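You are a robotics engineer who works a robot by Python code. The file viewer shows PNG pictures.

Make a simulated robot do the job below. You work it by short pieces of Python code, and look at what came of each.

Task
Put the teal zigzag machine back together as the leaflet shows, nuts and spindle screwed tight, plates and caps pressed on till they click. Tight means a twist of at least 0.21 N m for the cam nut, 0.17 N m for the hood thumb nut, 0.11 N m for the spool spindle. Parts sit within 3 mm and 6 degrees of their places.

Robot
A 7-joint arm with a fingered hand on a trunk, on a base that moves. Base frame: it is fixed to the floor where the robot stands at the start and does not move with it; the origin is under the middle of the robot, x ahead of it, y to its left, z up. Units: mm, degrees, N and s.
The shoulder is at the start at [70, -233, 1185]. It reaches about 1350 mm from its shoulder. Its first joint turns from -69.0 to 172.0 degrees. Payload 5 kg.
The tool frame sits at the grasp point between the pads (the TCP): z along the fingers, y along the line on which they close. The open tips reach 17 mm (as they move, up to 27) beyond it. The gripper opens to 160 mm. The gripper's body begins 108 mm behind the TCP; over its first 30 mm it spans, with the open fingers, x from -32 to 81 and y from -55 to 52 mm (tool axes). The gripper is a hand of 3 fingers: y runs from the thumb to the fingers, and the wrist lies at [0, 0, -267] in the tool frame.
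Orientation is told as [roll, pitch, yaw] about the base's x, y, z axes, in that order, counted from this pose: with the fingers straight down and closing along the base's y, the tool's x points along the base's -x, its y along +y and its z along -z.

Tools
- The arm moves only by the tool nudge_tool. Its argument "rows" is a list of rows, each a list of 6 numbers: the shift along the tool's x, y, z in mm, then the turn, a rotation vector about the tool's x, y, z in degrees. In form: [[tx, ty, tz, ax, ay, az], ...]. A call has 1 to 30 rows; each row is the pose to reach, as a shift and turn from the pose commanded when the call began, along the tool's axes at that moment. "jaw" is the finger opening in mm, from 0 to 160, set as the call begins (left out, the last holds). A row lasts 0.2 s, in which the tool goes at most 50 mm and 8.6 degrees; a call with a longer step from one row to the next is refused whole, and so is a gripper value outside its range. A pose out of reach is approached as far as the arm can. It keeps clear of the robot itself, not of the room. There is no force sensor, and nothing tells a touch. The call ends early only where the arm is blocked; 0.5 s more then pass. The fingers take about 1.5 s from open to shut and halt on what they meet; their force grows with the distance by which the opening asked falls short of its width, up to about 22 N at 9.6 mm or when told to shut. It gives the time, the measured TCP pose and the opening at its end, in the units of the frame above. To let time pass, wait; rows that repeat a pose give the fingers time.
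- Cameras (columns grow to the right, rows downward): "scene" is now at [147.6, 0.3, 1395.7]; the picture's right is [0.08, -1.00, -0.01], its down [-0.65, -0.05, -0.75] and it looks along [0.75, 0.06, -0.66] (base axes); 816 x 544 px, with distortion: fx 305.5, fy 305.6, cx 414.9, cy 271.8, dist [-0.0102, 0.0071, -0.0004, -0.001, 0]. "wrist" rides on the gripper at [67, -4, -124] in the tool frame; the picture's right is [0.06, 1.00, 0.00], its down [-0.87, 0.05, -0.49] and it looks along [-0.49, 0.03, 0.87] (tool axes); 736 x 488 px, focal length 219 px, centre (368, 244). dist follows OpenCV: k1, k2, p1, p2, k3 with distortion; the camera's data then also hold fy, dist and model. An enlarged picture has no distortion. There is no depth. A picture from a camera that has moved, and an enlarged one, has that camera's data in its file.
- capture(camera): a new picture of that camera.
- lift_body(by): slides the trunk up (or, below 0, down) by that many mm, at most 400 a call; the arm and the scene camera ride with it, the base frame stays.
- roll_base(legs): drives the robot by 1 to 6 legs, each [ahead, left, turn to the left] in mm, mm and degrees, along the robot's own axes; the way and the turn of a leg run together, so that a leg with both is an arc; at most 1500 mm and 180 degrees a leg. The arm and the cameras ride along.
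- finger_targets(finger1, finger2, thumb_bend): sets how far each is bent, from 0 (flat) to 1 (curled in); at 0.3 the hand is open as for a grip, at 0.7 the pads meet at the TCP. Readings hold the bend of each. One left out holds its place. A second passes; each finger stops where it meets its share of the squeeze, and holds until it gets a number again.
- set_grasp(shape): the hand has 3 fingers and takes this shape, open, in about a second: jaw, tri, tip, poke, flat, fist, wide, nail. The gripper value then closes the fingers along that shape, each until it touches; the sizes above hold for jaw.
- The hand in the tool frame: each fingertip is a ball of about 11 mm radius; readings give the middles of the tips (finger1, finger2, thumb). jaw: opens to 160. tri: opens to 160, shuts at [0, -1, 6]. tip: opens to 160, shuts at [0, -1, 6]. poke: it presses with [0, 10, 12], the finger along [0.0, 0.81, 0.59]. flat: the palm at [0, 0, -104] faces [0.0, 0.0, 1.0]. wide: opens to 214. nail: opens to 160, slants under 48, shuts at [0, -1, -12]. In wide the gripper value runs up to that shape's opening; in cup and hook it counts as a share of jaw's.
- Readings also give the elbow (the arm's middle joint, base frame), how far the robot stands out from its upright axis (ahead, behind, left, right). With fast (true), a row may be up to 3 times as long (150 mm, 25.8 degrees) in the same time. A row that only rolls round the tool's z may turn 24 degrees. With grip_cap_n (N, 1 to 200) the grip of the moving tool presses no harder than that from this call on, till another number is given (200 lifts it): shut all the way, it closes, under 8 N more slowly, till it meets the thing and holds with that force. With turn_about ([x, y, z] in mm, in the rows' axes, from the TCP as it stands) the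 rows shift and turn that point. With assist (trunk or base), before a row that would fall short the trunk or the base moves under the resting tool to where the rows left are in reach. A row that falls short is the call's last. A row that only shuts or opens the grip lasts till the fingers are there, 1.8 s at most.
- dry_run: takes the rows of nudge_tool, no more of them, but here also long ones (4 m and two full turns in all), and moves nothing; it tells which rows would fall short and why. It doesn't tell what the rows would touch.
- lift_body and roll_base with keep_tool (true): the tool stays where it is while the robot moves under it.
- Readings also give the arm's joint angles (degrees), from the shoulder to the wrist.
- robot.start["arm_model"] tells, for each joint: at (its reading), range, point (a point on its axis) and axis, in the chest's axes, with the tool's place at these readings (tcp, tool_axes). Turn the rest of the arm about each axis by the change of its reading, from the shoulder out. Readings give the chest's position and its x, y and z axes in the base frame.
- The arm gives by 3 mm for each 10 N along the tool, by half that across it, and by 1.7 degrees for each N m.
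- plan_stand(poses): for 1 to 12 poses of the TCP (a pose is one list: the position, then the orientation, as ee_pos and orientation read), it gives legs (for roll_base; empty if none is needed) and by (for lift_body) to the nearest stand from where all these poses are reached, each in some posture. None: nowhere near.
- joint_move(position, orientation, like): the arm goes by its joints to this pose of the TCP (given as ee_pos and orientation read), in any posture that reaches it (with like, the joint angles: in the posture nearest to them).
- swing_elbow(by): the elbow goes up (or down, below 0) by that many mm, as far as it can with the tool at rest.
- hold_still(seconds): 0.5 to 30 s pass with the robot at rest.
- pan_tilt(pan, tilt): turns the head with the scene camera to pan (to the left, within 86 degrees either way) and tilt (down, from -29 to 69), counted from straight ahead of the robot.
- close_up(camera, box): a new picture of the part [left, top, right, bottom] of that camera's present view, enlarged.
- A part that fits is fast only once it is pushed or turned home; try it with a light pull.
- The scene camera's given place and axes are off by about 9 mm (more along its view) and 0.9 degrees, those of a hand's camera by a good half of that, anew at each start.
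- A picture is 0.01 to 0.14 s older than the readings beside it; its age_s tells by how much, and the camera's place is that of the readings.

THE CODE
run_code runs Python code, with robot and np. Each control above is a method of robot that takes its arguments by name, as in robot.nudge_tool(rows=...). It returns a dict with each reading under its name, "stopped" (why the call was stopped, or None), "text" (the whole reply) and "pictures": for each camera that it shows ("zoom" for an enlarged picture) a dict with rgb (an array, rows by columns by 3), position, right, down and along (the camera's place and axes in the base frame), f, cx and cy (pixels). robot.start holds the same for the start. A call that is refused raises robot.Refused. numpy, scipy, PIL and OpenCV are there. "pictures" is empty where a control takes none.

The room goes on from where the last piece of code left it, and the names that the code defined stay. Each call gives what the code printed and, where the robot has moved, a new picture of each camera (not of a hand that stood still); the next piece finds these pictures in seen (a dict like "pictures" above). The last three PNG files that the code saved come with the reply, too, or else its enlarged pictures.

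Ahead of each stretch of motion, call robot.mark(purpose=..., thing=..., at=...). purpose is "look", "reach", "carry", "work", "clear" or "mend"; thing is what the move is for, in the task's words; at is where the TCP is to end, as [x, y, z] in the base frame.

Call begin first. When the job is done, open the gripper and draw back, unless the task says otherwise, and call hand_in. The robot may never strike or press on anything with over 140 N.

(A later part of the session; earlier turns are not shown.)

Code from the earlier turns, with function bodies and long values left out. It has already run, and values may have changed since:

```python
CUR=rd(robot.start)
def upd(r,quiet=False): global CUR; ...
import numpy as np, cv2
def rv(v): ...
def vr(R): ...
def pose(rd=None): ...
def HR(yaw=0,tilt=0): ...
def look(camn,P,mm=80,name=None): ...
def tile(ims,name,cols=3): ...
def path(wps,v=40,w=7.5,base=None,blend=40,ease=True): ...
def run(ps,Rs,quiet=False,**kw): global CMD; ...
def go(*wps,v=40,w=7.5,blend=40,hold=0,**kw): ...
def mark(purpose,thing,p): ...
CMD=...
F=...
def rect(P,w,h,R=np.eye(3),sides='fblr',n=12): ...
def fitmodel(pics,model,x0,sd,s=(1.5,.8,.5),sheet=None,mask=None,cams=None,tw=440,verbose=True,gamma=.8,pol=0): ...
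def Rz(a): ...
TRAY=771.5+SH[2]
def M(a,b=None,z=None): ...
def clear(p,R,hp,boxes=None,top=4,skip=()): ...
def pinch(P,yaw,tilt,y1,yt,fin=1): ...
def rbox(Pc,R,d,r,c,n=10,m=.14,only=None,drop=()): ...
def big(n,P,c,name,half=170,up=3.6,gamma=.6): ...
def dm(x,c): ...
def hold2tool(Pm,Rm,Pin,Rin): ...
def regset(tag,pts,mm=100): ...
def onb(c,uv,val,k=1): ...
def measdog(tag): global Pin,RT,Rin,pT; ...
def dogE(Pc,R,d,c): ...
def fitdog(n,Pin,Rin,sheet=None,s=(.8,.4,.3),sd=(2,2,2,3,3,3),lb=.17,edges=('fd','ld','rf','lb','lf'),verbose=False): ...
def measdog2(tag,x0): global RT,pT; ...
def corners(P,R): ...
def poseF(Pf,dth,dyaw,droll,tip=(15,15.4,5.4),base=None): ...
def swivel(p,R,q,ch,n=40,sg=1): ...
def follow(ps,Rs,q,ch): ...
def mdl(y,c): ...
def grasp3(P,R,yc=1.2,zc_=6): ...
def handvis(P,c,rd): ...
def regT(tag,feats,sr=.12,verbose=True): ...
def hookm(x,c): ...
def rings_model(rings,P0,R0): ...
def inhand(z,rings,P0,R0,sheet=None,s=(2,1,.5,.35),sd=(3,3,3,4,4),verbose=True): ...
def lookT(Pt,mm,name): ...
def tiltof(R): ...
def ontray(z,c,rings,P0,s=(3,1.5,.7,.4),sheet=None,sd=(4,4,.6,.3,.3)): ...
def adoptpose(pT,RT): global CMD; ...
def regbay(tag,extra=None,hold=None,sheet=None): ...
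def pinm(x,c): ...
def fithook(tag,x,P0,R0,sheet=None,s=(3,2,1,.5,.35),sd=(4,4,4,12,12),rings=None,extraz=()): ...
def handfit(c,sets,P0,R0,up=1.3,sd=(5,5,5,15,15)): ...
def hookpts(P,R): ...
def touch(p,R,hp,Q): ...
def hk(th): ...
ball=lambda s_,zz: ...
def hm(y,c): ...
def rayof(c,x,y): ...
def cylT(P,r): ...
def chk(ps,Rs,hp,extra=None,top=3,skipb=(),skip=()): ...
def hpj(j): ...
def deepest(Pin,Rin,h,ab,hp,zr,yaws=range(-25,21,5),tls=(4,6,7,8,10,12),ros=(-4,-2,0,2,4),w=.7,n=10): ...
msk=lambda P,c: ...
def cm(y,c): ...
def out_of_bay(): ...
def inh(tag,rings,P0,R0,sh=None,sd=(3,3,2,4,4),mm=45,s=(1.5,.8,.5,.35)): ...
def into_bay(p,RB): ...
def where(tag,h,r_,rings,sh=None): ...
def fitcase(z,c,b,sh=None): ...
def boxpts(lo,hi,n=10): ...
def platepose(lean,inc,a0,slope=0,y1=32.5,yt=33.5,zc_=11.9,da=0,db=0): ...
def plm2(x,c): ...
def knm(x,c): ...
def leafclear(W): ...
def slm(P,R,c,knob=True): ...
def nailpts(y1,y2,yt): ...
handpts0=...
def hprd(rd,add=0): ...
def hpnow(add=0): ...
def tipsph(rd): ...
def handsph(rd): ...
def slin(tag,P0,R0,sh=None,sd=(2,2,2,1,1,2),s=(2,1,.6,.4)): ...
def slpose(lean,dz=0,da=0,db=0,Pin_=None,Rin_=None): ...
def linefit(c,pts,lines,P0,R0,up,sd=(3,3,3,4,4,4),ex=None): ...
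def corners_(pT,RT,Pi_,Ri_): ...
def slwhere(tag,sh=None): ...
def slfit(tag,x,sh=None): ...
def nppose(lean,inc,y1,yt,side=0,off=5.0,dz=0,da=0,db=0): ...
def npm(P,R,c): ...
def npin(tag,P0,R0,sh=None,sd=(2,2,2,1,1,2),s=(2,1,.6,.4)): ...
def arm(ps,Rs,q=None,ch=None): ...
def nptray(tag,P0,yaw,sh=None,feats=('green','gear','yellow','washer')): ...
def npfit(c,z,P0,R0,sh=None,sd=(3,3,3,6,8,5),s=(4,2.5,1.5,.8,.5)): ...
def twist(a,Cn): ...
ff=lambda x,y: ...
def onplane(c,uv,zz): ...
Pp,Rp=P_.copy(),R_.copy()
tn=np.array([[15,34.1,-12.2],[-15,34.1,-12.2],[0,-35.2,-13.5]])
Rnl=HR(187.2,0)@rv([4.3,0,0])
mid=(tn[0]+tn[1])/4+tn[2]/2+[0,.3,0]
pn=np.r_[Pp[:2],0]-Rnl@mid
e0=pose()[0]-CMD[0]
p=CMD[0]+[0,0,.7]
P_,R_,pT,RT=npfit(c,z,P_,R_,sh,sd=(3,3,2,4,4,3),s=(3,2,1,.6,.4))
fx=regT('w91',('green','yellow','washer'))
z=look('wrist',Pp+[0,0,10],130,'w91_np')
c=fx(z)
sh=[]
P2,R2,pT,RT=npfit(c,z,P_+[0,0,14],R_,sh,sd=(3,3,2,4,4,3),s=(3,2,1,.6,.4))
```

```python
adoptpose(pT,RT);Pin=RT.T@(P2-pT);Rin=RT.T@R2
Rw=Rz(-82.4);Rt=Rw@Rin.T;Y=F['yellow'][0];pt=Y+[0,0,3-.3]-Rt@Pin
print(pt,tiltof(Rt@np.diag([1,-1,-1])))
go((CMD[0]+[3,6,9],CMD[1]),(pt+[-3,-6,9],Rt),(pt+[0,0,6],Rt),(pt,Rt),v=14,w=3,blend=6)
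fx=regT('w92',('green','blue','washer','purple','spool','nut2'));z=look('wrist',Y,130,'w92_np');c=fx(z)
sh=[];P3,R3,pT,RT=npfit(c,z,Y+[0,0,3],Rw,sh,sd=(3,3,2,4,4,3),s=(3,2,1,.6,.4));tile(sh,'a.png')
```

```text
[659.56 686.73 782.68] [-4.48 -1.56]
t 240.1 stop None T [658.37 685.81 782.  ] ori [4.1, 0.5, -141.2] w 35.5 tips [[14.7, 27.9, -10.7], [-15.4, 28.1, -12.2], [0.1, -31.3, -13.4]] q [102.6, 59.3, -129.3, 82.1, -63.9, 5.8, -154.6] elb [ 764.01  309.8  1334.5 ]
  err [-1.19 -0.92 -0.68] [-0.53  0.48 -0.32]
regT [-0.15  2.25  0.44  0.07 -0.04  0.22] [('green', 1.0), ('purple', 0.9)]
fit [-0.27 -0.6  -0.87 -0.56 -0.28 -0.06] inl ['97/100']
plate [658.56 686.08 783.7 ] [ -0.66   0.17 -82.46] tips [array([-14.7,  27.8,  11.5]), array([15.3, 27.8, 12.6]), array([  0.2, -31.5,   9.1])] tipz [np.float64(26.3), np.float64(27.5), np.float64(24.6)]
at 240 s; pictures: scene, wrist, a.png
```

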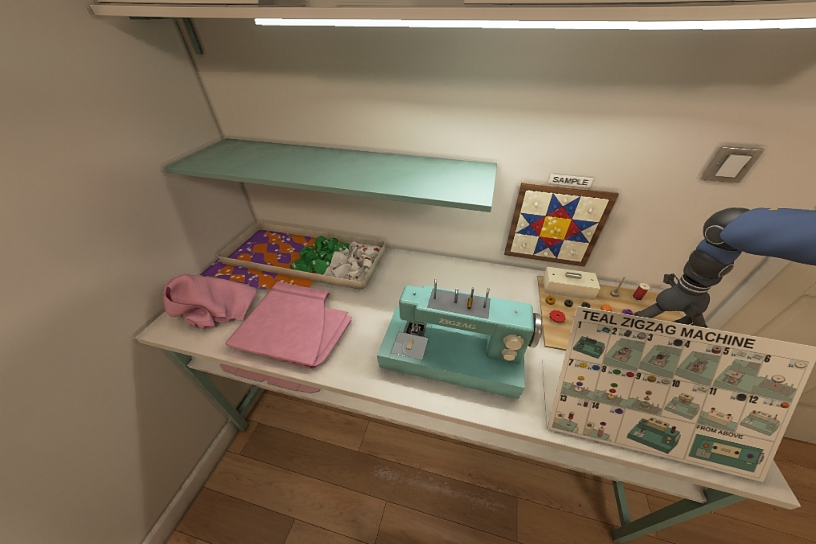

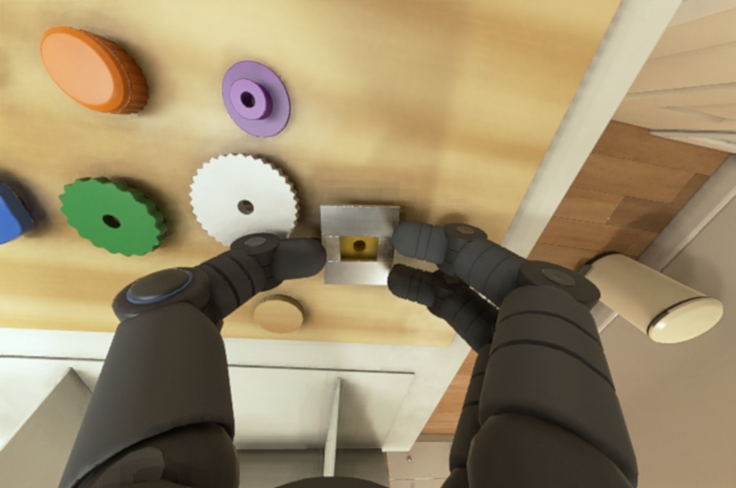

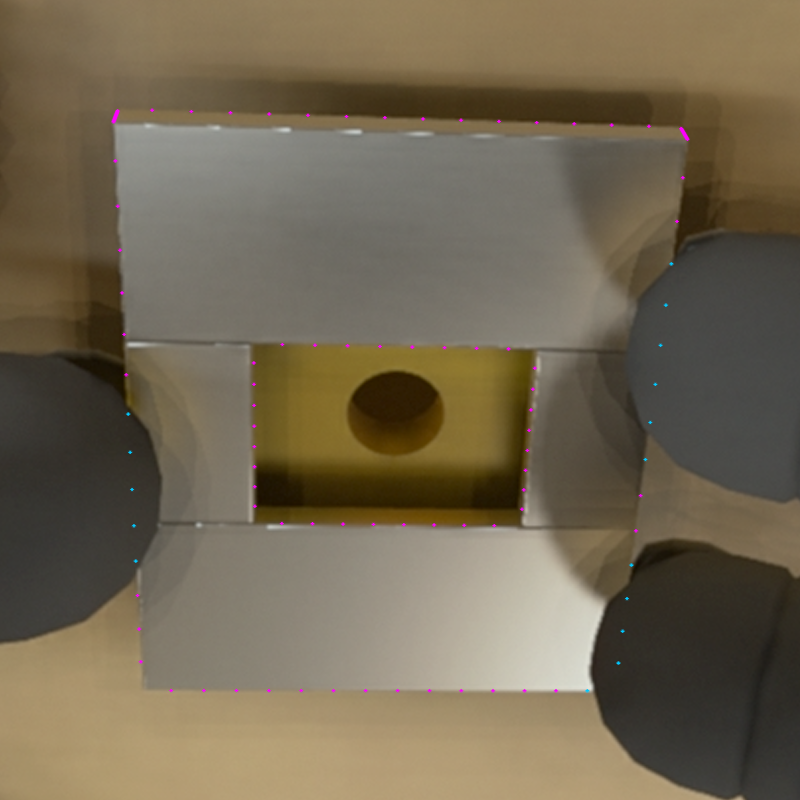

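```python
def ysum(y1):  # thumb y for a 77.6 mm pinch
    return np.sqrt(77.6**2-15**2)-y1
for y1,y2 in((37.6,36),(37.6,30),(37.6,50),(30,53),(24,53),(45,53),(45,42),(55,53)):
    yt=ysum(y1)
    for lean in(42,46,50,54):
        p,R,Pc,Rp_=nppose(lean,17,y1,yt,off=4.0,dz=1.5)
        print(y1,y2,round(yt),lean,[(d,l,k) for d,l,k in clear(p,R,handpts0(y1,y2,yt),top=7) if l not in('f1tip','thtip')][:5])
```

```text
37.6 36 39 42 [(-5.6, 'f2p', 'head'), (1.8, 'f2m', 'head'), (3.3, 'thp', 'arm'), (3.6, 'thd', 'stR'), (5.1, 'f1d', 'stL')]
37.6 36 39 46 [(-3.0, 'f2p', 'head'), (1.9, 'f2m', 'head'), (3.4, 'thd', 'bedR'), (4.9, 'f1d', 'stL'), (7.1, 'f2d', 'head')]
37.6 36 39 50 [(-0.6, 'f2p', 'head'), (2.0, 'f2m', 'head'), (3.1, 'thd', 'stR'), (4.7, 'f1d', 'stL'), (6.8, 'f2d', 'head')]
37.6 36 39 54 [(2.0, 'f2p', 'head'), (2.3, 'f2m', 'head'), (2.9, 'thd', 'bedR'), (4.5, 'f1d', 'bedL'), (6.7, 'f2d', 'head')]
37.6 30 39 42 [(-6.1, 'f2p', 'head'), (0.2, 'f2m', 'head'), (3.3, 'thp', 'arm'), (3.6, 'thd', 'stR'), (5.1, 'f1d', 'stL')]
37.6 30 39 46 [(-3.5, 'f2p', 'head'), (0.3, 'f2m', 'head'), (3.4, 'thd', 'bedR'), (4.9, 'f1d', 'stL'), (6.2, 'f2d', 'head')]
37.6 30 39 50 [(-1.2, 'f2p', 'head'), (0.5, 'f2m', 'head'), (3.1, 'thd', 'stR'), (4.7, 'f1d', 'stL'), (5.9, 'f2d', 'head')]
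37.6 30 39 54 [(0.8, 'f2m', 'head'), (1.2, 'f2p', 'head'), (2.9, 'thd', 'bedR'), (4.5, 'f1d', 'bedL'), (5.7, 'f2d', 'head')]
37.6 50 39 42 [(-4.8, 'f2p', 'head'), (3.3, 'thp', 'arm'), (3.6, 'thd', 'stR'), (5.1, 'f1d', 'stL'), (5.6, 'f2m', 'head')]
37.6 50 39 46 [(-1.9, 'f2p', 'head'), (3.4, 'thd', 'bedR'), (4.9, 'f1d', 'stL'), (5.7, 'f2m', 'head'), (9.3, 'thp', 'arm')]
37.6 50 39 50 [(0.8, 'f2p', 'head'), (3.1, 'thd', 'stR'), (4.7, 'f1d', 'stL'), (5.8, 'f2m', 'head'), (10.6, 'f2d', 'head')]
37.6 50 39 54 [(2.9, 'thd', 'bedR'), (3.6, 'f2p', 'head'), (4.5, 'f1d', 'bedL'), (5.8, 'f2m', 'head'), (10.6, 'f2d', 'head')]
30 53 46 42 [(1.0, 'f2p', 'head'), (2.0, 'thp', 'arm'), (3.7, 'thd', 'stR'), (5.0, 'f1d', 'bedL'), (8.7, 'palm', 'arm')]
30 53 46 46 [(3.5, 'thd', 'stR'), (4.5, 'f2p', 'head'), (4.8, 'f1d', 'stL'), (8.0, 'thp', 'arm'), (14.0, 'f2m', 'head')]
30 53 46 50 [(3.3, 'thd', 'stR'), (4.6, 'f1d', 'stL'), (7.3, 'f2p', 'head'), (13.0, 'thm', 'bedR'), (14.0, 'f2m', 'head')]
30 53 46 54 [(3.0, 'thd', 'stR'), (4.4, 'f1d', 'stL'), (9.9, 'f2p', 'head'), (11.7, 'thm', 'bedR'), (14.0, 'f2m', 'head')]
24 53 52 42 [(1.0, 'thp', 'arm'), (3.9, 'thd', 'stR'), (4.9, 'f1d', 'bedL'), (5.5, 'f2p', 'head'), (7.6, 'thm', 'head')]
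24 53 52 46 [(3.6, 'thd', 'stR'), (4.7, 'f1d', 'bedL'), (7.0, 'thp', 'arm'), (8.9, 'f2p', 'head'), (10.7, 'thm', 'head')]
24 53 52 50 [(3.4, 'thd', 'stR'), (4.6, 'f1d', 'bedL'), (12.0, 'f2p', 'head'), (13.0, 'thp', 'arm'), (13.6, 'thm', 'bedR')]
24 53 52 54 [(3.1, 'thd', 'stR'), (4.4, 'f1d', 'bedL'), (12.3, 'thm', 'bedR'), (14.6, 'f1m', 'bedL'), (14.9, 'f2p', 'head')]
45 53 31 42 [(-10.5, 'f2p', 'head'), (-0.9, 'f2m', 'head'), (3.4, 'thd', 'stR'), (4.6, 'thp', 'arm'), (5.1, 'f1d', 'stL')]
45 53 31 46 [(-7.5, 'f2p', 'head'), (-0.9, 'f2m', 'head'), (3.2, 'thd', 'stR'), (4.9, 'f1d', 'stL'), (7.0, 'f2d', 'head')]
45 53 31 50 [(-4.5, 'f2p', 'head'), (-0.9, 'f2m', 'head'), (3.0, 'thd', 'bedR'), (4.7, 'f1d', 'stL'), (6.9, 'f2d', 'head')]
45 53 31 54 [(-2.5, 'f2p', 'head'), (-0.9, 'f2m', 'head'), (2.7, 'thd', 'bedR'), (4.5, 'f1d', 'stL'), (6.8, 'f2d', 'head')]
45 42 31 42 [(-11.4, 'f2p', 'head'), (-3.6, 'f2m', 'head'), (3.4, 'thd', 'stR'), (4.6, 'thp', 'arm'), (5.1, 'f1d', 'stL')]
45 42 31 46 [(-8.5, 'f2p', 'head'), (-3.5, 'f2m', 'head'), (3.2, 'thd', 'stR'), (4.9, 'f1d', 'stL'), (5.0, 'f2d', 'head')]
45 42 31 50 [(-5.6, 'f2p', 'head'), (-3.2, 'f2m', 'head'), (3.0, 'thd', 'bedR'), (4.7, 'f1d', 'stL'), (4.8, 'f2d', 'head')]
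45 42 31 54 [(-3.8, 'f2p', 'head'), (-3.1, 'f2m', 'head'), (2.7, 'thd', 'bedR'), (4.5, 'f1d', 'stL'), (4.7, 'f2d', 'head')]
55 53 21 42 [(-17.9, 'f2p', 'head'), (-10.6, 'f2m', 'head'), (2.2, 'f1p', 'head'), (3.1, 'f1m', 'head'), (3.1, 'thd', 'bedR')]
55 53 21 46 [(-14.4, 'f2p', 'head'), (-10.6, 'f2m', 'head'), (2.9, 'thd', 'bedR'), (3.0, 'f2d', 'head'), (5.0, 'f1d', 'stL')]
55 53 21 50 [(-12.5, 'f2p', 'head'), (-10.6, 'f2m', 'head'), (2.7, 'thd', 'bedR'), (2.9, 'f2d', 'head'), (4.8, 'f1d', 'stL')]
55 53 21 54 [(-10.3, 'f2m', 'head'), (-10.2, 'f2p', 'head'), (2.4, 'thd', 'bedR'), (2.9, 'f2d', 'head'), (4.5, 'f1d', 'stL')]
at 240 s; pictures: none, as the robot has not moved
```

```python
adoptpose(pT,RT)
NPS=np.array([55.6,44.85,3.])
def npm(P,R,c):
    return rbox(P-R[:,2]*1.5,R,list(NPS),.25,c.setdefault('c1',dict(position=c['position'])),n=14,m=.06)+rect(P,18,23.7,R,n=8)
Pp=np.array([658.6,686.3,784.4]);Yp=-82.4
Y1,YT=26,49.6
pg,Rg=pinch(Pp+[0,0,2],Yp+180,32,Y1,YT)
hp=handpts0(31,54,56);ex={'gear':cylT(np.array([592,702,787.]),28),'purple':cylT(F['purple'][0],15),'washer':cylT(F['washer'][0],14),'spool':cylT(F['spool'][0],14),'yel':cylT(Pp,20)}
pl=CMD[0]+[0,0,32];wps=[(np.array([660,680,826.]),HR(140,17)),(pg+[0,0,24],Rg)]
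ps,Rs=path(wps,30,7,base=(pl,CMD[1]));o=arm([pl]+ps,[CMD[1]]+Rs);print([(round(leafclear(x[3])),round(x[2])) for x in o],o[-1][0].round())
print(chk(ps[1:]+[pg],Rs[1:]+[Rg],hp,extra=ex,top=6))
mark('clear','needle plate',pl)
run([CMD[0]]*2,[CMD[1]]*2,jaw=47)
go((pl,CMD[1]),v=16)
```

```text
[(162, 18), (165, 17), (171, 15), (175, 13), (178, 12), (181, 10), (182, 9), (182, 7), (181, 6), (177, 6), (171, 5), (165, 5), (158, 6), (150, 6), (142, 7), (135, 9), (129, 10), (127, 11)] [  87.   63. -106.   61.  -73.   40.  -78.]
[(-7.1, 'thtip', 'gear', 1), (5.0, 'thtip', 'tray', 17), (6.9, 'f2tip', 'washer', 1), (7.2, 'f1tip', 'yel', 1)]
t 241.3 stop None T [658.37 685.81 782.4 ] ori [4.2, 0.5, -141.1] w 46.8 tips [[15.3, 33.6, -11.5], [-14.4, 32.3, -11.5], [0.1, -38.4, -13.5]] q [102.6, 59.3, -129.3, 82.1, -63.9, 5.7, -154.5] elb [ 764.01  309.8  1334.5 ]
  err [-1.   -0.26  0.36] [-0.01 -0.04 -0.18]
t 242.2 stop None T [658.8  685.55 813.9 ] ori [4.2, 0.6, -141.0] w 47.7 tips [[14.9, 34.2, -11.6], [-15.0, 33.0, -11.8], [-0.1, -36.1, -13.0]] q [105.1, 60.0, -128.6, 83.1, -66.7, 6.0, -154.8] elb [ 771.08  305.45 1345.3 ]
  err [-0.57 -0.52 -0.14] [ 0.09 -0.02 -0.08]
at 242 s; pictures: scene, wrist
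```

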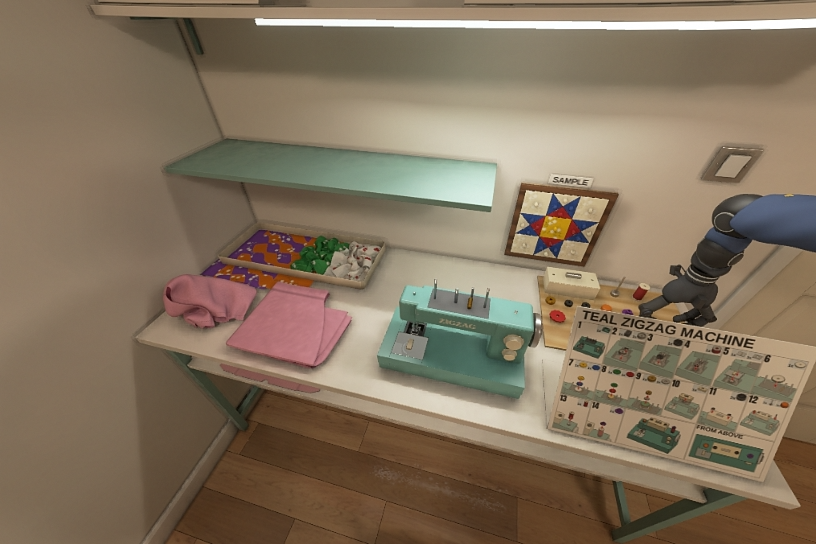

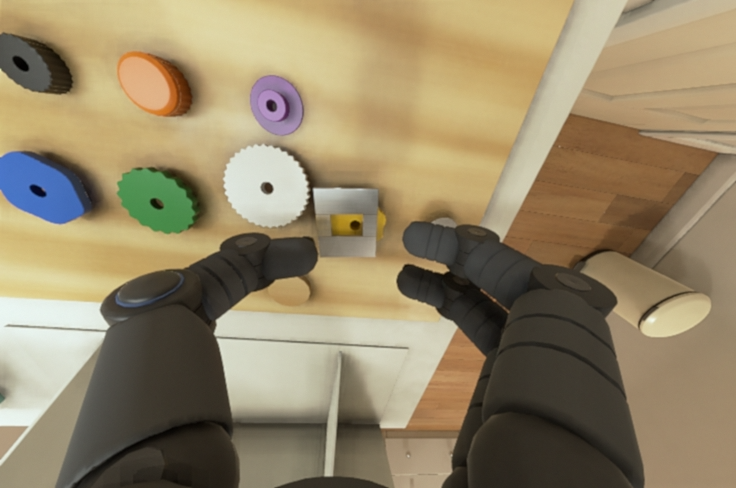

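```python
fx=regT('w93',('blue','green','purple','spool','nut2','nut1'));z=look('wrist',Pp,120,'w93_np');c=fx(z)
sh=[];P3,R3,pT,RT=npfit(c,z,Pp+[-6,0,0],Rz(Yp),sh,sd=(5,5,2,2,2,4),s=(5,3,2,1,.6,.4))
yy=fitmodel([z],rings_model([(4.2,0,'a')],F['yellow'][0],np.eye(3)),np.zeros(5),(3,3,.1,.1,.1),s=(2,1,.5),cams=[c],sheet=sh,tw=500)
tile(sh,'a.png')
```

```text
regT [ 0.88  1.92  0.09  0.17 -0.09  0.05] [('blue', 1.4), ('green', 0.8), ('nut2', 0.7)]
fit [-1.79 -0.79 -3.25 -1.15 -2.39  0.84] inl ['78/106']
plate [650.81 685.51 781.15] [ -2.67  -1.13 -81.54] tips [array([-11.7,  41.3,  49.2]), array([18.2, 39.5, 47.6]), array([  1.7, -29.1,  43.1])] tipz [np.float64(60.4), np.float64(60.1), np.float64(56.3)]
fit [-0.49 -0.34  0.02 -0.01 -0.  ] inl ['12/22']
at 242 s; pictures: a.png
```

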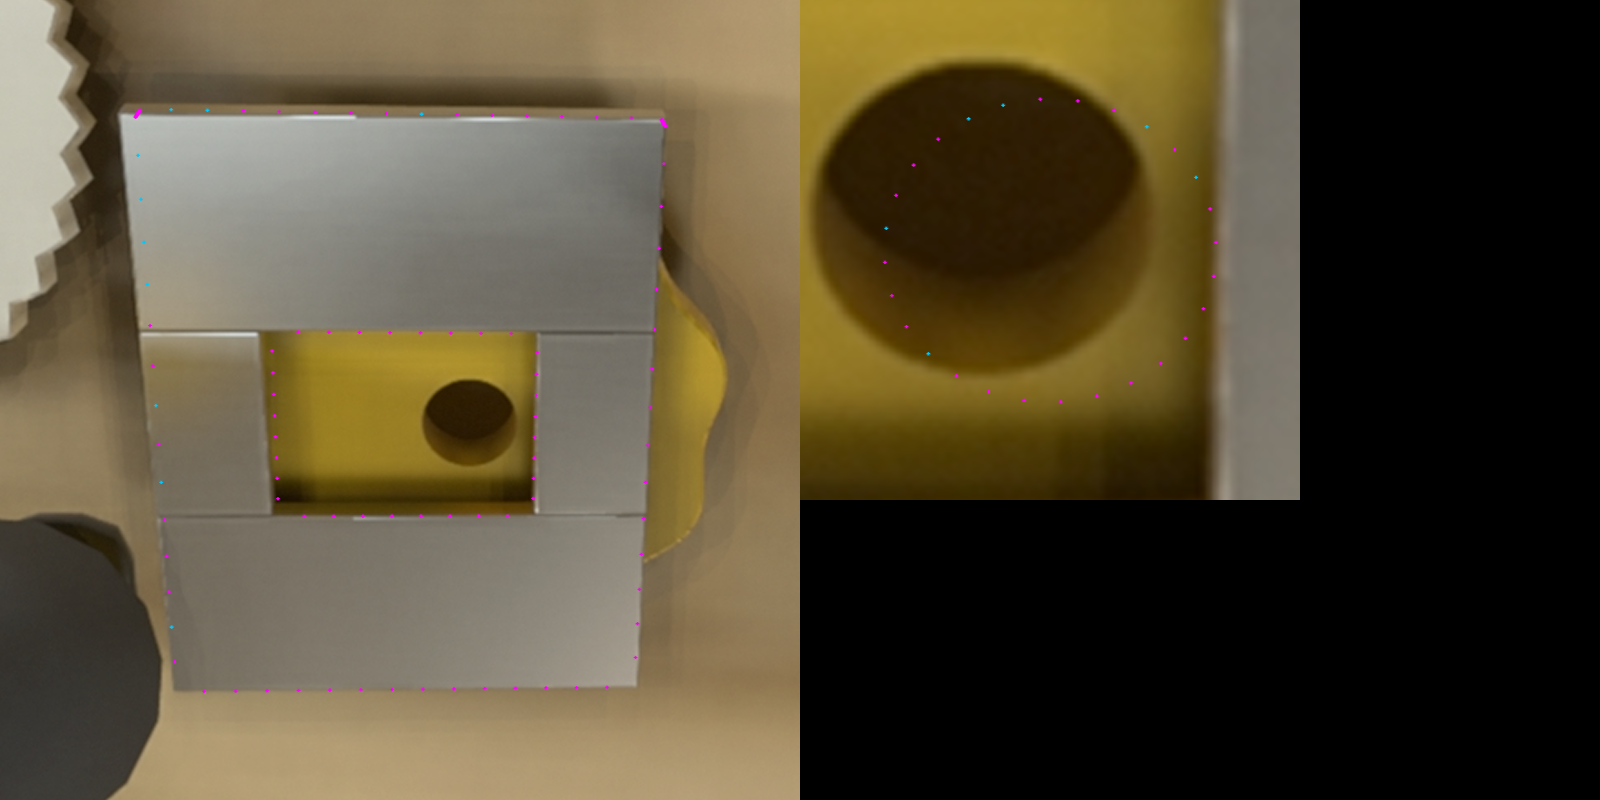

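```python
sh=[];P3,R3,pT,RT=npfit(c,z,np.array([650,686.5,784.4]),Rz(-81.5),sh,sd=(5,5,3,2,2,4),s=(1.5,1,.6,.4))
yy=fitmodel([z],rings_model([(4.2,0,'a')],F['yellow'][0]+[-2,.5,0],np.eye(3)),np.zeros(5),(3,3,.05,.1,.1),s=(1,.5),cams=[c],sheet=sh,tw=500)
def npm2(y,c):
    P=P3+y[:3];P[2]=784.4;R=Rz(-81.5+y[3]);return rbox(P-R[:,2]*1.5,R,[y[4],y[5],3],.25,c.setdefault('c2',dict(position=c['position'])),n=14,m=.06)+rect(P,y[6],y[7],R,n=8)
fitmodel([z],npm2,[0,0,0,0,55.6,44.85,18,23.7],[2,2,.01,2,1,1,1,1],s=(1,.6,.4),cams=[c])
tile(sh,'a.png')
```

```text
fit [ 0.25  0.58  0.23 -0.14 -0.45  0.57] inl ['106/115']
plate [650.25 687.08 784.63] [ -0.44  -0.27 -80.93] tips [array([-11.3,  42.6,  44.5]), array([18.7, 40.5, 44. ]), array([  1.6, -28. ,  40.1])] tipz [np.float64(60.4), np.float64(60.1), np.float64(56.3)]
fit [-0.35 -0.21  0.02 -0.04 -0.01] inl ['28/28']
fit [ 0.   -0.14 -0.    0.6  55.86 44.81 18.04 23.96] inl ['112/116']
at 242 s; pictures: a.png
```

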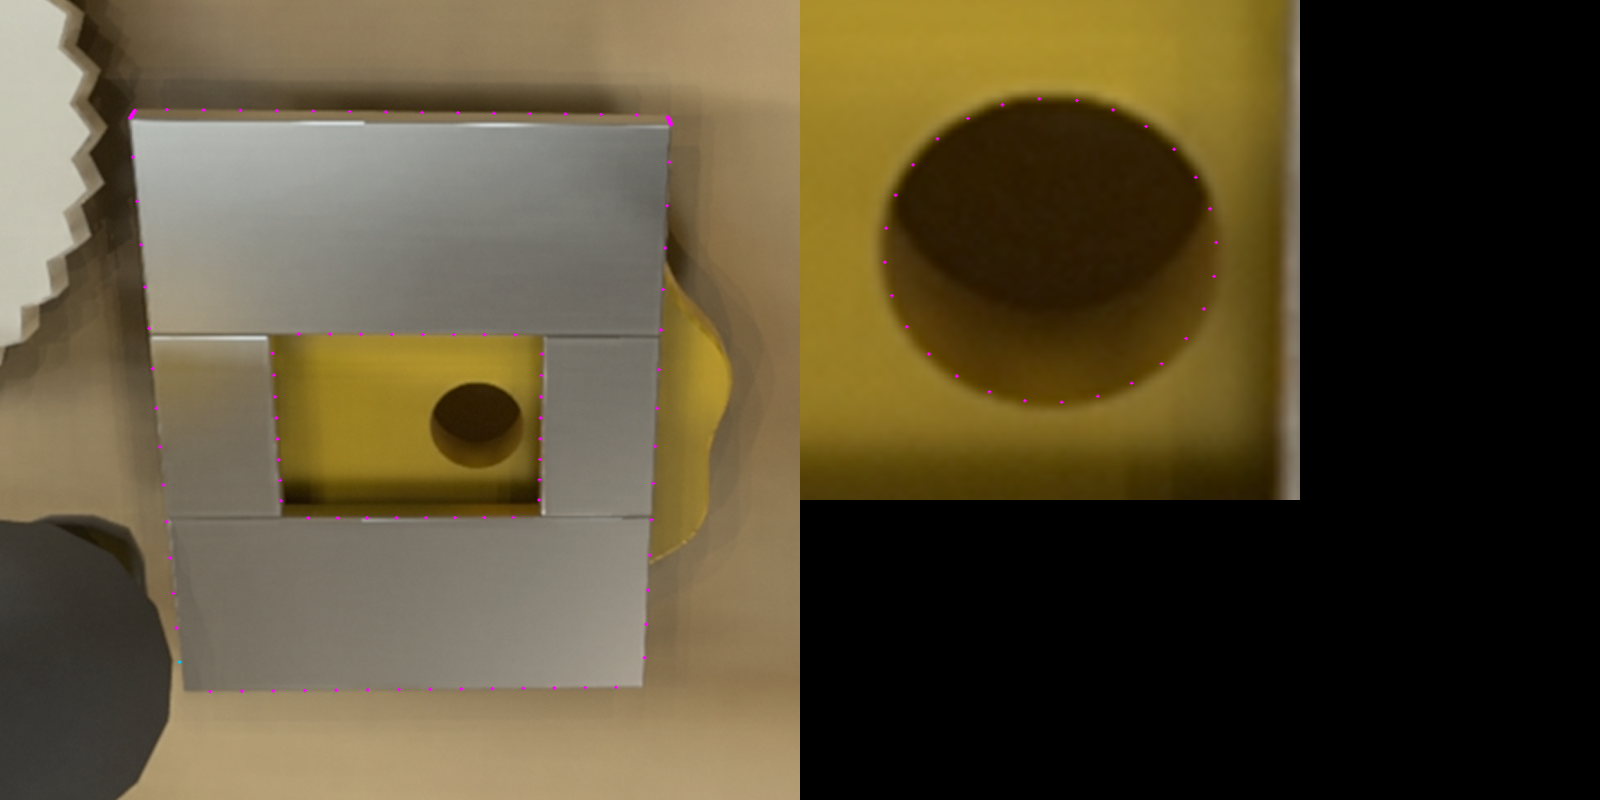

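```python
NPS=np.array([56,45,3.])
def npm(P,R,c):
    return rbox(P-R[:,2]*1.5,R,list(NPS),.25,c.setdefault('c1',dict(position=c['position'])),n=14,m=.06)+rect(P,18,24,R,n=8)
F['yellow']=(np.array([656.55,686.9,781.4]),)+tuple(F['yellow'][1:])
adoptpose(pT,RT);Pp=np.array([650.3,687,784.4]);Yp=-80.9;Y1,YT=26,50
pg,Rg=pinch(Pp+[0,0,2],Yp+180,32,Y1,YT);ex['yel']=cylT(Pp,33)
wps=[(np.array([657,680,828.]),HR(143,17)),(pg+[0,0,22],Rg)]
ps,Rs=path(wps,30,7);hp=handpts0(31,54,56);cc=chk(ps,Rs,hp,extra=ex,top=4);print(cc)
if cc[0][0]>2:
    mark('reach','needle plate',pg)
    r=robot.finger_targets(finger1=.60,finger2=.485,thumb_bend=.485);upd(r)
    run(ps,Rs)
    fx=regT('w94',('red','blue','green','purple','washer','nut2','nut1'));z=look('wrist',Pp,120,'w94_np');c=fx(z)
    sh=[];P3,R3,pT,RT=npfit(c,z,Pp,Rz(Yp),sh,sd=(3,3,2,1,1,2),s=(3,1.5,1,.6,.4));tile(sh,'a.png');print(pT-CMD[0],vr(RT@CMD[1].T))
```

```text
[(7.9, 'thtip', 'gear', 1), (14.2, 'thtip', 'yel', 17), (22.1, 'f2tip', 'washer', 1)]
t 243.5 stop None T [658.86 685.27 814.2 ] ori [4.2, 0.5, -141.1] w 52.6 tips [[15.1, 27.8, -8.1], [-15.7, 29.9, -7.8], [-0.2, -37.4, -9.1]] q [105.2, 60.0, -128.7, 83.2, -66.8, 6.0, -154.8] elb [ 769.43  306.59 1347.  ]
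t 247.4 stop None T [645.1  676.25 817.1 ] ori [8.3, -30.9, 117.5] w 61.5 tips [[14.7, 27.1, 4.5], [-15.1, 44.5, 2.0], [0.0, -47.4, 1.9]] q [89.5, 62.9, -111.3, 62.9, -70.3, 41.1, -76.7] elb [ 784.54  295.06 1278.4 ]
  err [-1.42 -0.31 -0.94] [-0.23 -0.18 -0.  ]
regT [ 1.36  0.33 -0.02 -0.01 -0.08  0.12] [('red', 0.5), ('blue', 0.7), ('green', 1.1), ('washer', 0.3), ('nut2', 0.6), ('nut1', 0.7)]
fit [-1.38 -0.14 -1.21 -0.23  0.43 -0.3 ] inl ['100/114']
plate [648.92 686.86 783.19] [  0.11   0.52 -81.2 ] tips [array([39. ,  2.4, 25.7]), array([ 50.2, -24. ,  45.3]), array([-37. ,   2.2,  25.7])] tipz [np.float64(40.0), np.float64(59.7), np.float64(40.6)]
[ 0.24  0.2  -1.32] [-0.28 -0.23  0.08]
at 247 s; pictures: scene, wrist, a.png
```

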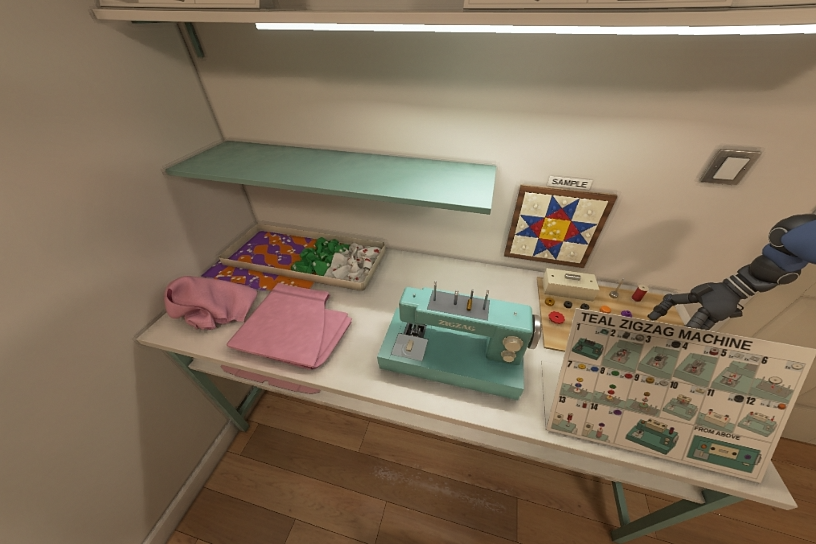

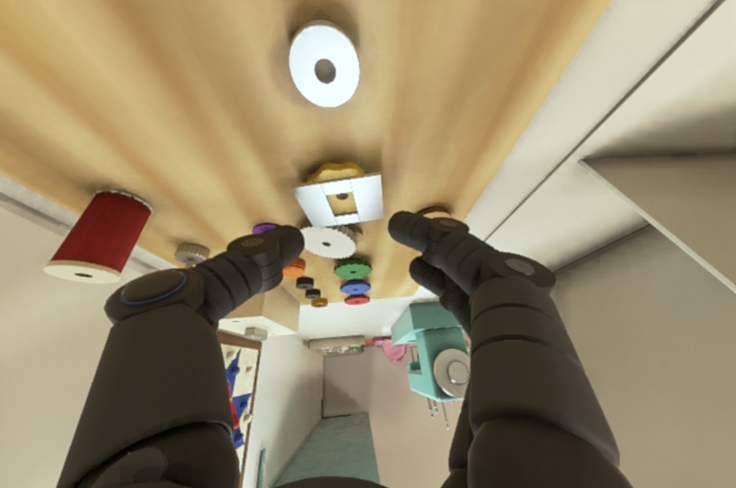

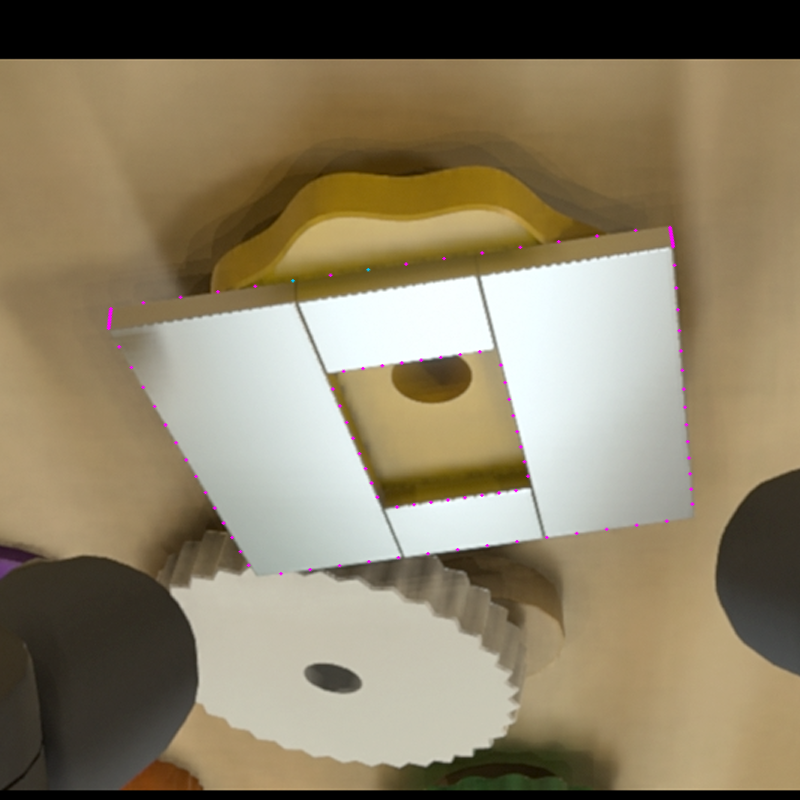

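```python
print(CUR['bend'])
r=robot.finger_targets(finger1=.595,finger2=.47,thumb_bend=.475);upd(r);print(CUR['bend'])
```

```text
[0.63, 0.54, 0.5]
t 248.5 stop None T [644.72 676.6  817.3 ] ori [8.3, -31.0, 117.6] w 76.5 tips [[15.5, 31.5, 6.6], [-15.3, 51.6, 5.3], [0.3, -57.2, 5.2]] q [89.5, 62.9, -111.3, 62.9, -70.2, 41.1, -76.7] elb [ 784.05  296.18 1279.6 ]
[0.59, 0.5, 0.47]
at 249 s; pictures: scene, wrist
```

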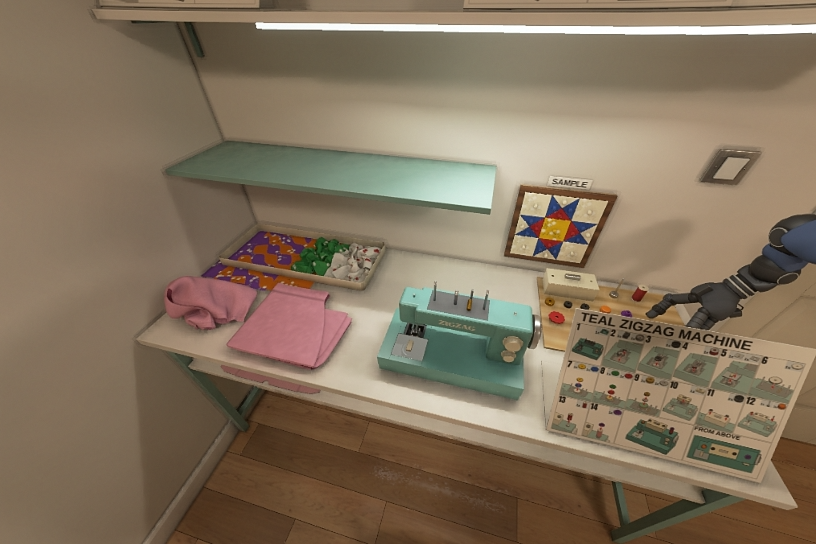

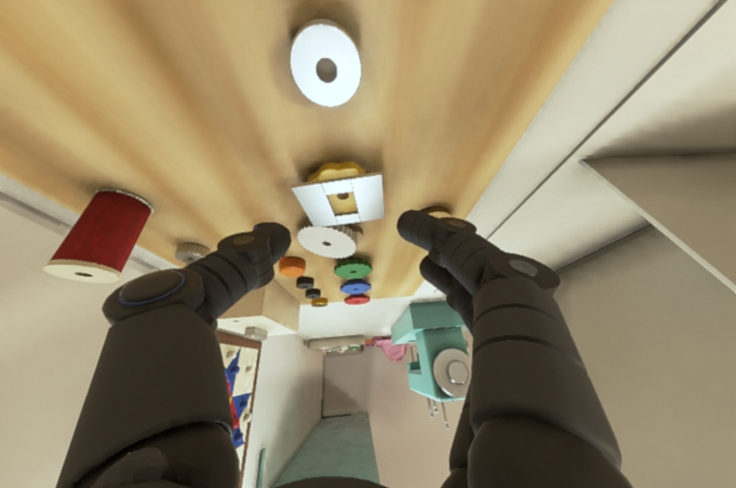

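```python
adoptpose(pT,RT);Pp=np.array([649.6,686.9,783.8]);Yp=-81.1
pg,Rg=pinch(Pp+[0,0,2],Yp+180,32,Y1,YT)
go((pg+[0,0,6],Rg),(pg,Rg),v=9,blend=3,grip_cap_n=7)
fx=regT('w95',('red','blue','green','purple','washer','nut2','nut1'));z=look('wrist',Pp,120,'w95_np');c=fx(z)
sh=[];P3,R3,pT,RT=npfit(c,z,Pp,Rz(Yp),sh,sd=(3,3,2,1,1,2),s=(3,1.5,1,.6,.4));tile(sh,'a.png');print(pT-CMD[0],vr(RT@CMD[1].T))
print('at closing',[(R3.T@(pT+RT@np.array(t)-P3)).round(1) for t in([15,26,6],[0,-50,5])])
```

```text
t 249.7 stop None T [644.58 677.51 796.6 ] ori [7.9, -31.2, 117.4] w 76.6 tips [[15.5, 31.5, 6.6], [-14.7, 56.1, 5.6], [0.3, -57.2, 5.2]] q [87.3, 62.8, -110.5, 62.6, -68.0, 40.9, -76.0] elb [ 780.22  293.96 1268.2 ]
  err [-1.2   1.04  1.16] [ 0.13  0.09 -0.11]
regT [ 1.66  0.49 -0.69 -0.01 -0.04  0.1 ] [('blue', 0.5), ('green', 0.8), ('washer', 0.2), ('nut2', 0.7)]
fit [-0.38 -0.03 -0.12 -0.04  0.21  0.01] inl ['105/116']
plate [649.22 686.87 783.68] [  0.11   0.2  -81.09] tips [array([42.4, -1.5,  3.1]), array([ 60.7, -29.8,  22.3]), array([-47.5,   0.4,   1.3])] tipz [np.float64(18.0), np.float64(37.2), np.float64(16.5)]
[-0.82  1.12  0.79] [ 0.15 -0.01 -0.05]
at closing [array([37. , -0.3,  2.9]), array([-40.5,  -0.6,   2.3])]
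at 250 s; pictures: scene, wrist, a.png
```

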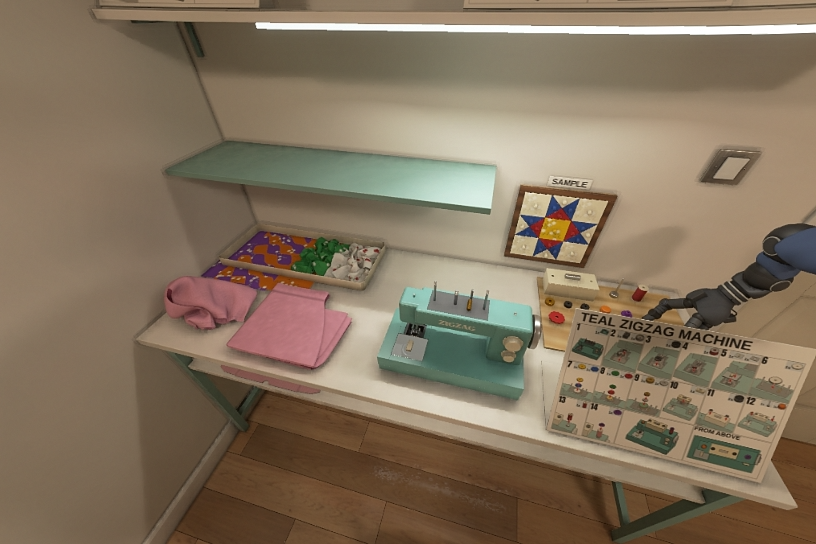

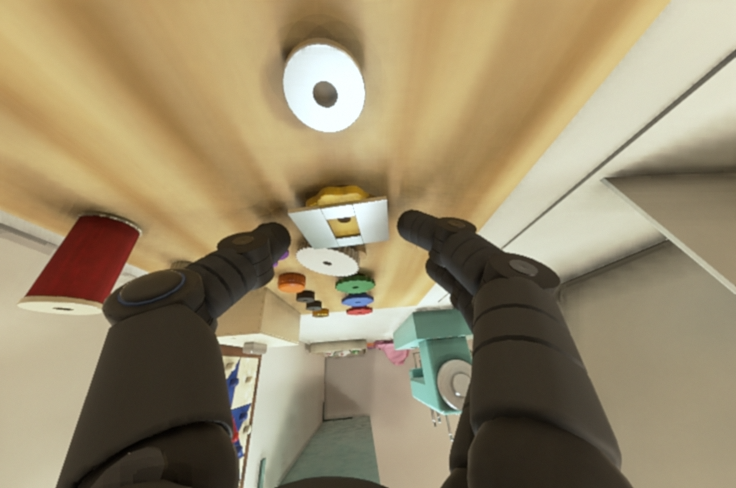

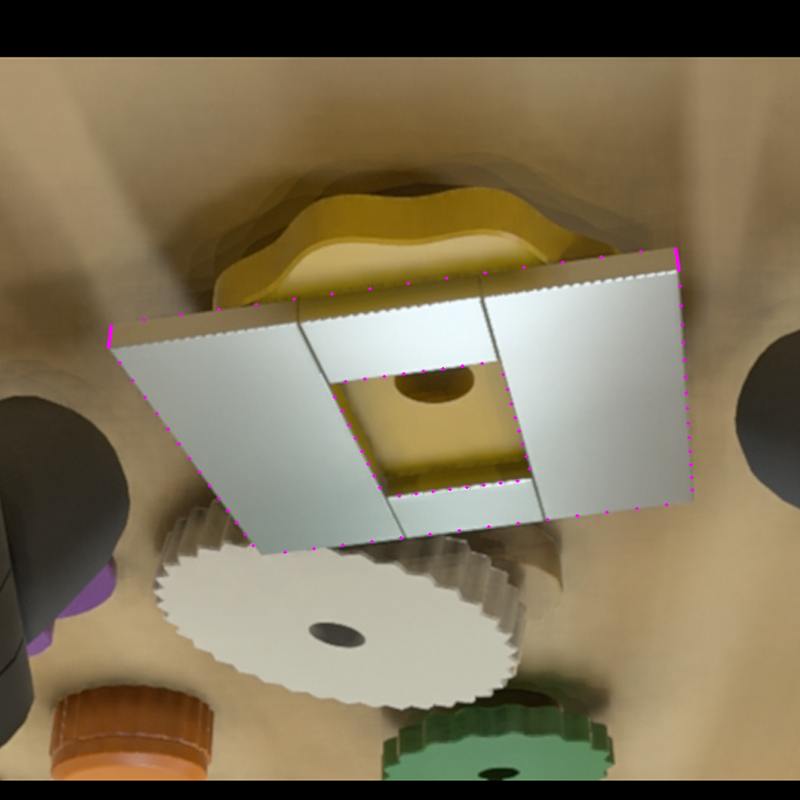

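```python
r=robot.finger_targets(finger1=.645,thumb_bend=.548);upd(r);print(CUR['bend'])
Rnp0=RT.T@R3;Pin,Rin=RT.T@(P3-pT),RT.T@R3
sh=[];Pin,Rin=npin('w96_a',Pin,Rin,sh,sd=(2,2,2,2,2,2));tile(sh,'a.png')
```

```text
t 251.0 stop None T [644.17 677.99 797.8 ] ori [7.8, -31.3, 117.3] w 58.4 tips [[15.0, 27.9, 6.8], [-14.7, 56.1, 5.6], [0.3, -43.5, 5.0]] q [87.3, 62.8, -110.5, 62.6, -68.0, 40.9, -76.0] elb [ 780.22  293.96 1268.2 ]
[0.61, 0.47, 0.54]
w96_a in hand [  8.17 -10.99  10.33] [-0.01  0.53  0.89] f1 [39.37  0.94  4.54] thumb [-33.61   1.55   4.5 ]
at 251 s; pictures: scene, wrist, a.png
```

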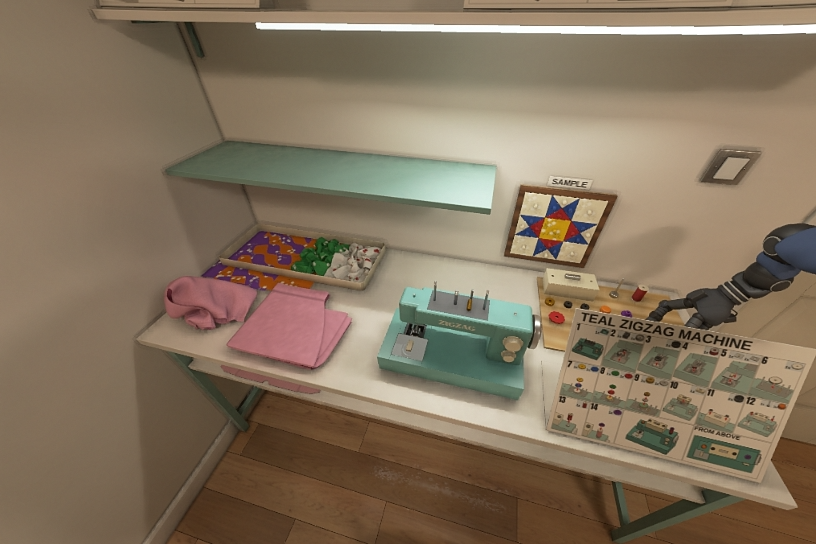

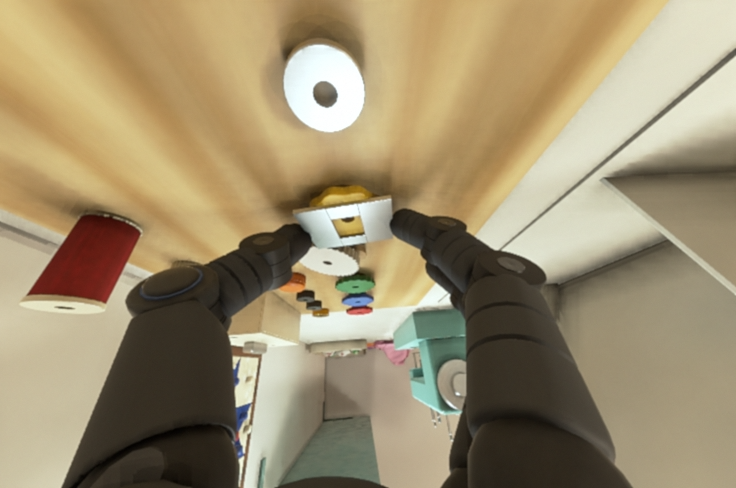

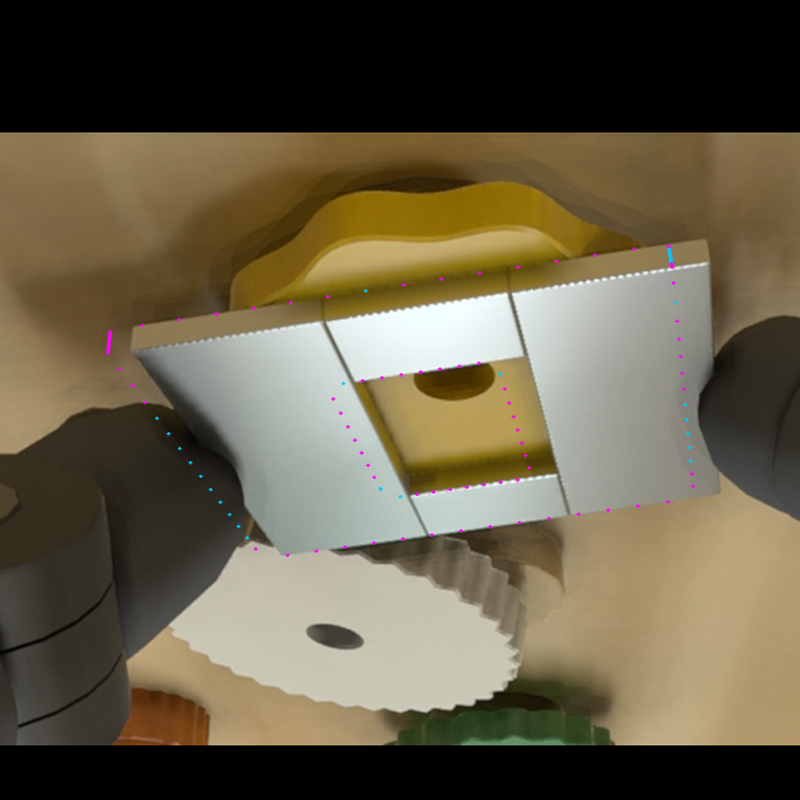

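```python
Pin0,Rin0=RT.T@(P3-pT),RT.T@R3
sh=[];Pin,Rin=npin('w96_b',Pin0+Rin0@[3,0,0],Rin0,sh,sd=(2,2,2,2,2,2))
adoptpose(pT,RT)
mark('carry','needle plate',M((0,23,20)))
go((CMD[0]+[0,0,15],CMD[1]),v=7);print(CUR['bend'])
Pin,Rin=npin('w97_a',Pin,Rin,sh,sd=(2,2,2,3,3,2));tile(sh,'a.png')
```

```text
w96_b in hand [ 9.79 -7.96  8.19] [0.72 0.97 0.21] f1 [36.09 -0.55  3.44] thumb [-36.89  -0.81   2.84]
t 252.1 stop None T [643.8  678.34 811.4 ] ori [7.8, -31.3, 117.3] w 58.1 tips [[15.0, 27.9, 6.8], [-14.7, 56.1, 5.6], [-0.6, -42.9, 5.3]] q [88.6, 63.3, -110.3, 63.4, -69.2, 40.6, -75.9] elb [ 788.39  291.99 1273.4 ]
  err [-1.16  0.75  0.17] [ 0.08  0.19 -0.21]
[0.61, 0.47, 0.55]
w97_a in hand [10.29 -6.9   8.87] [-0.75  2.36  0.06] f1 [34.82 -0.45  4.97] thumb [-37.52  -1.13   2.43]
at 252 s; pictures: scene, wrist, a.png
```

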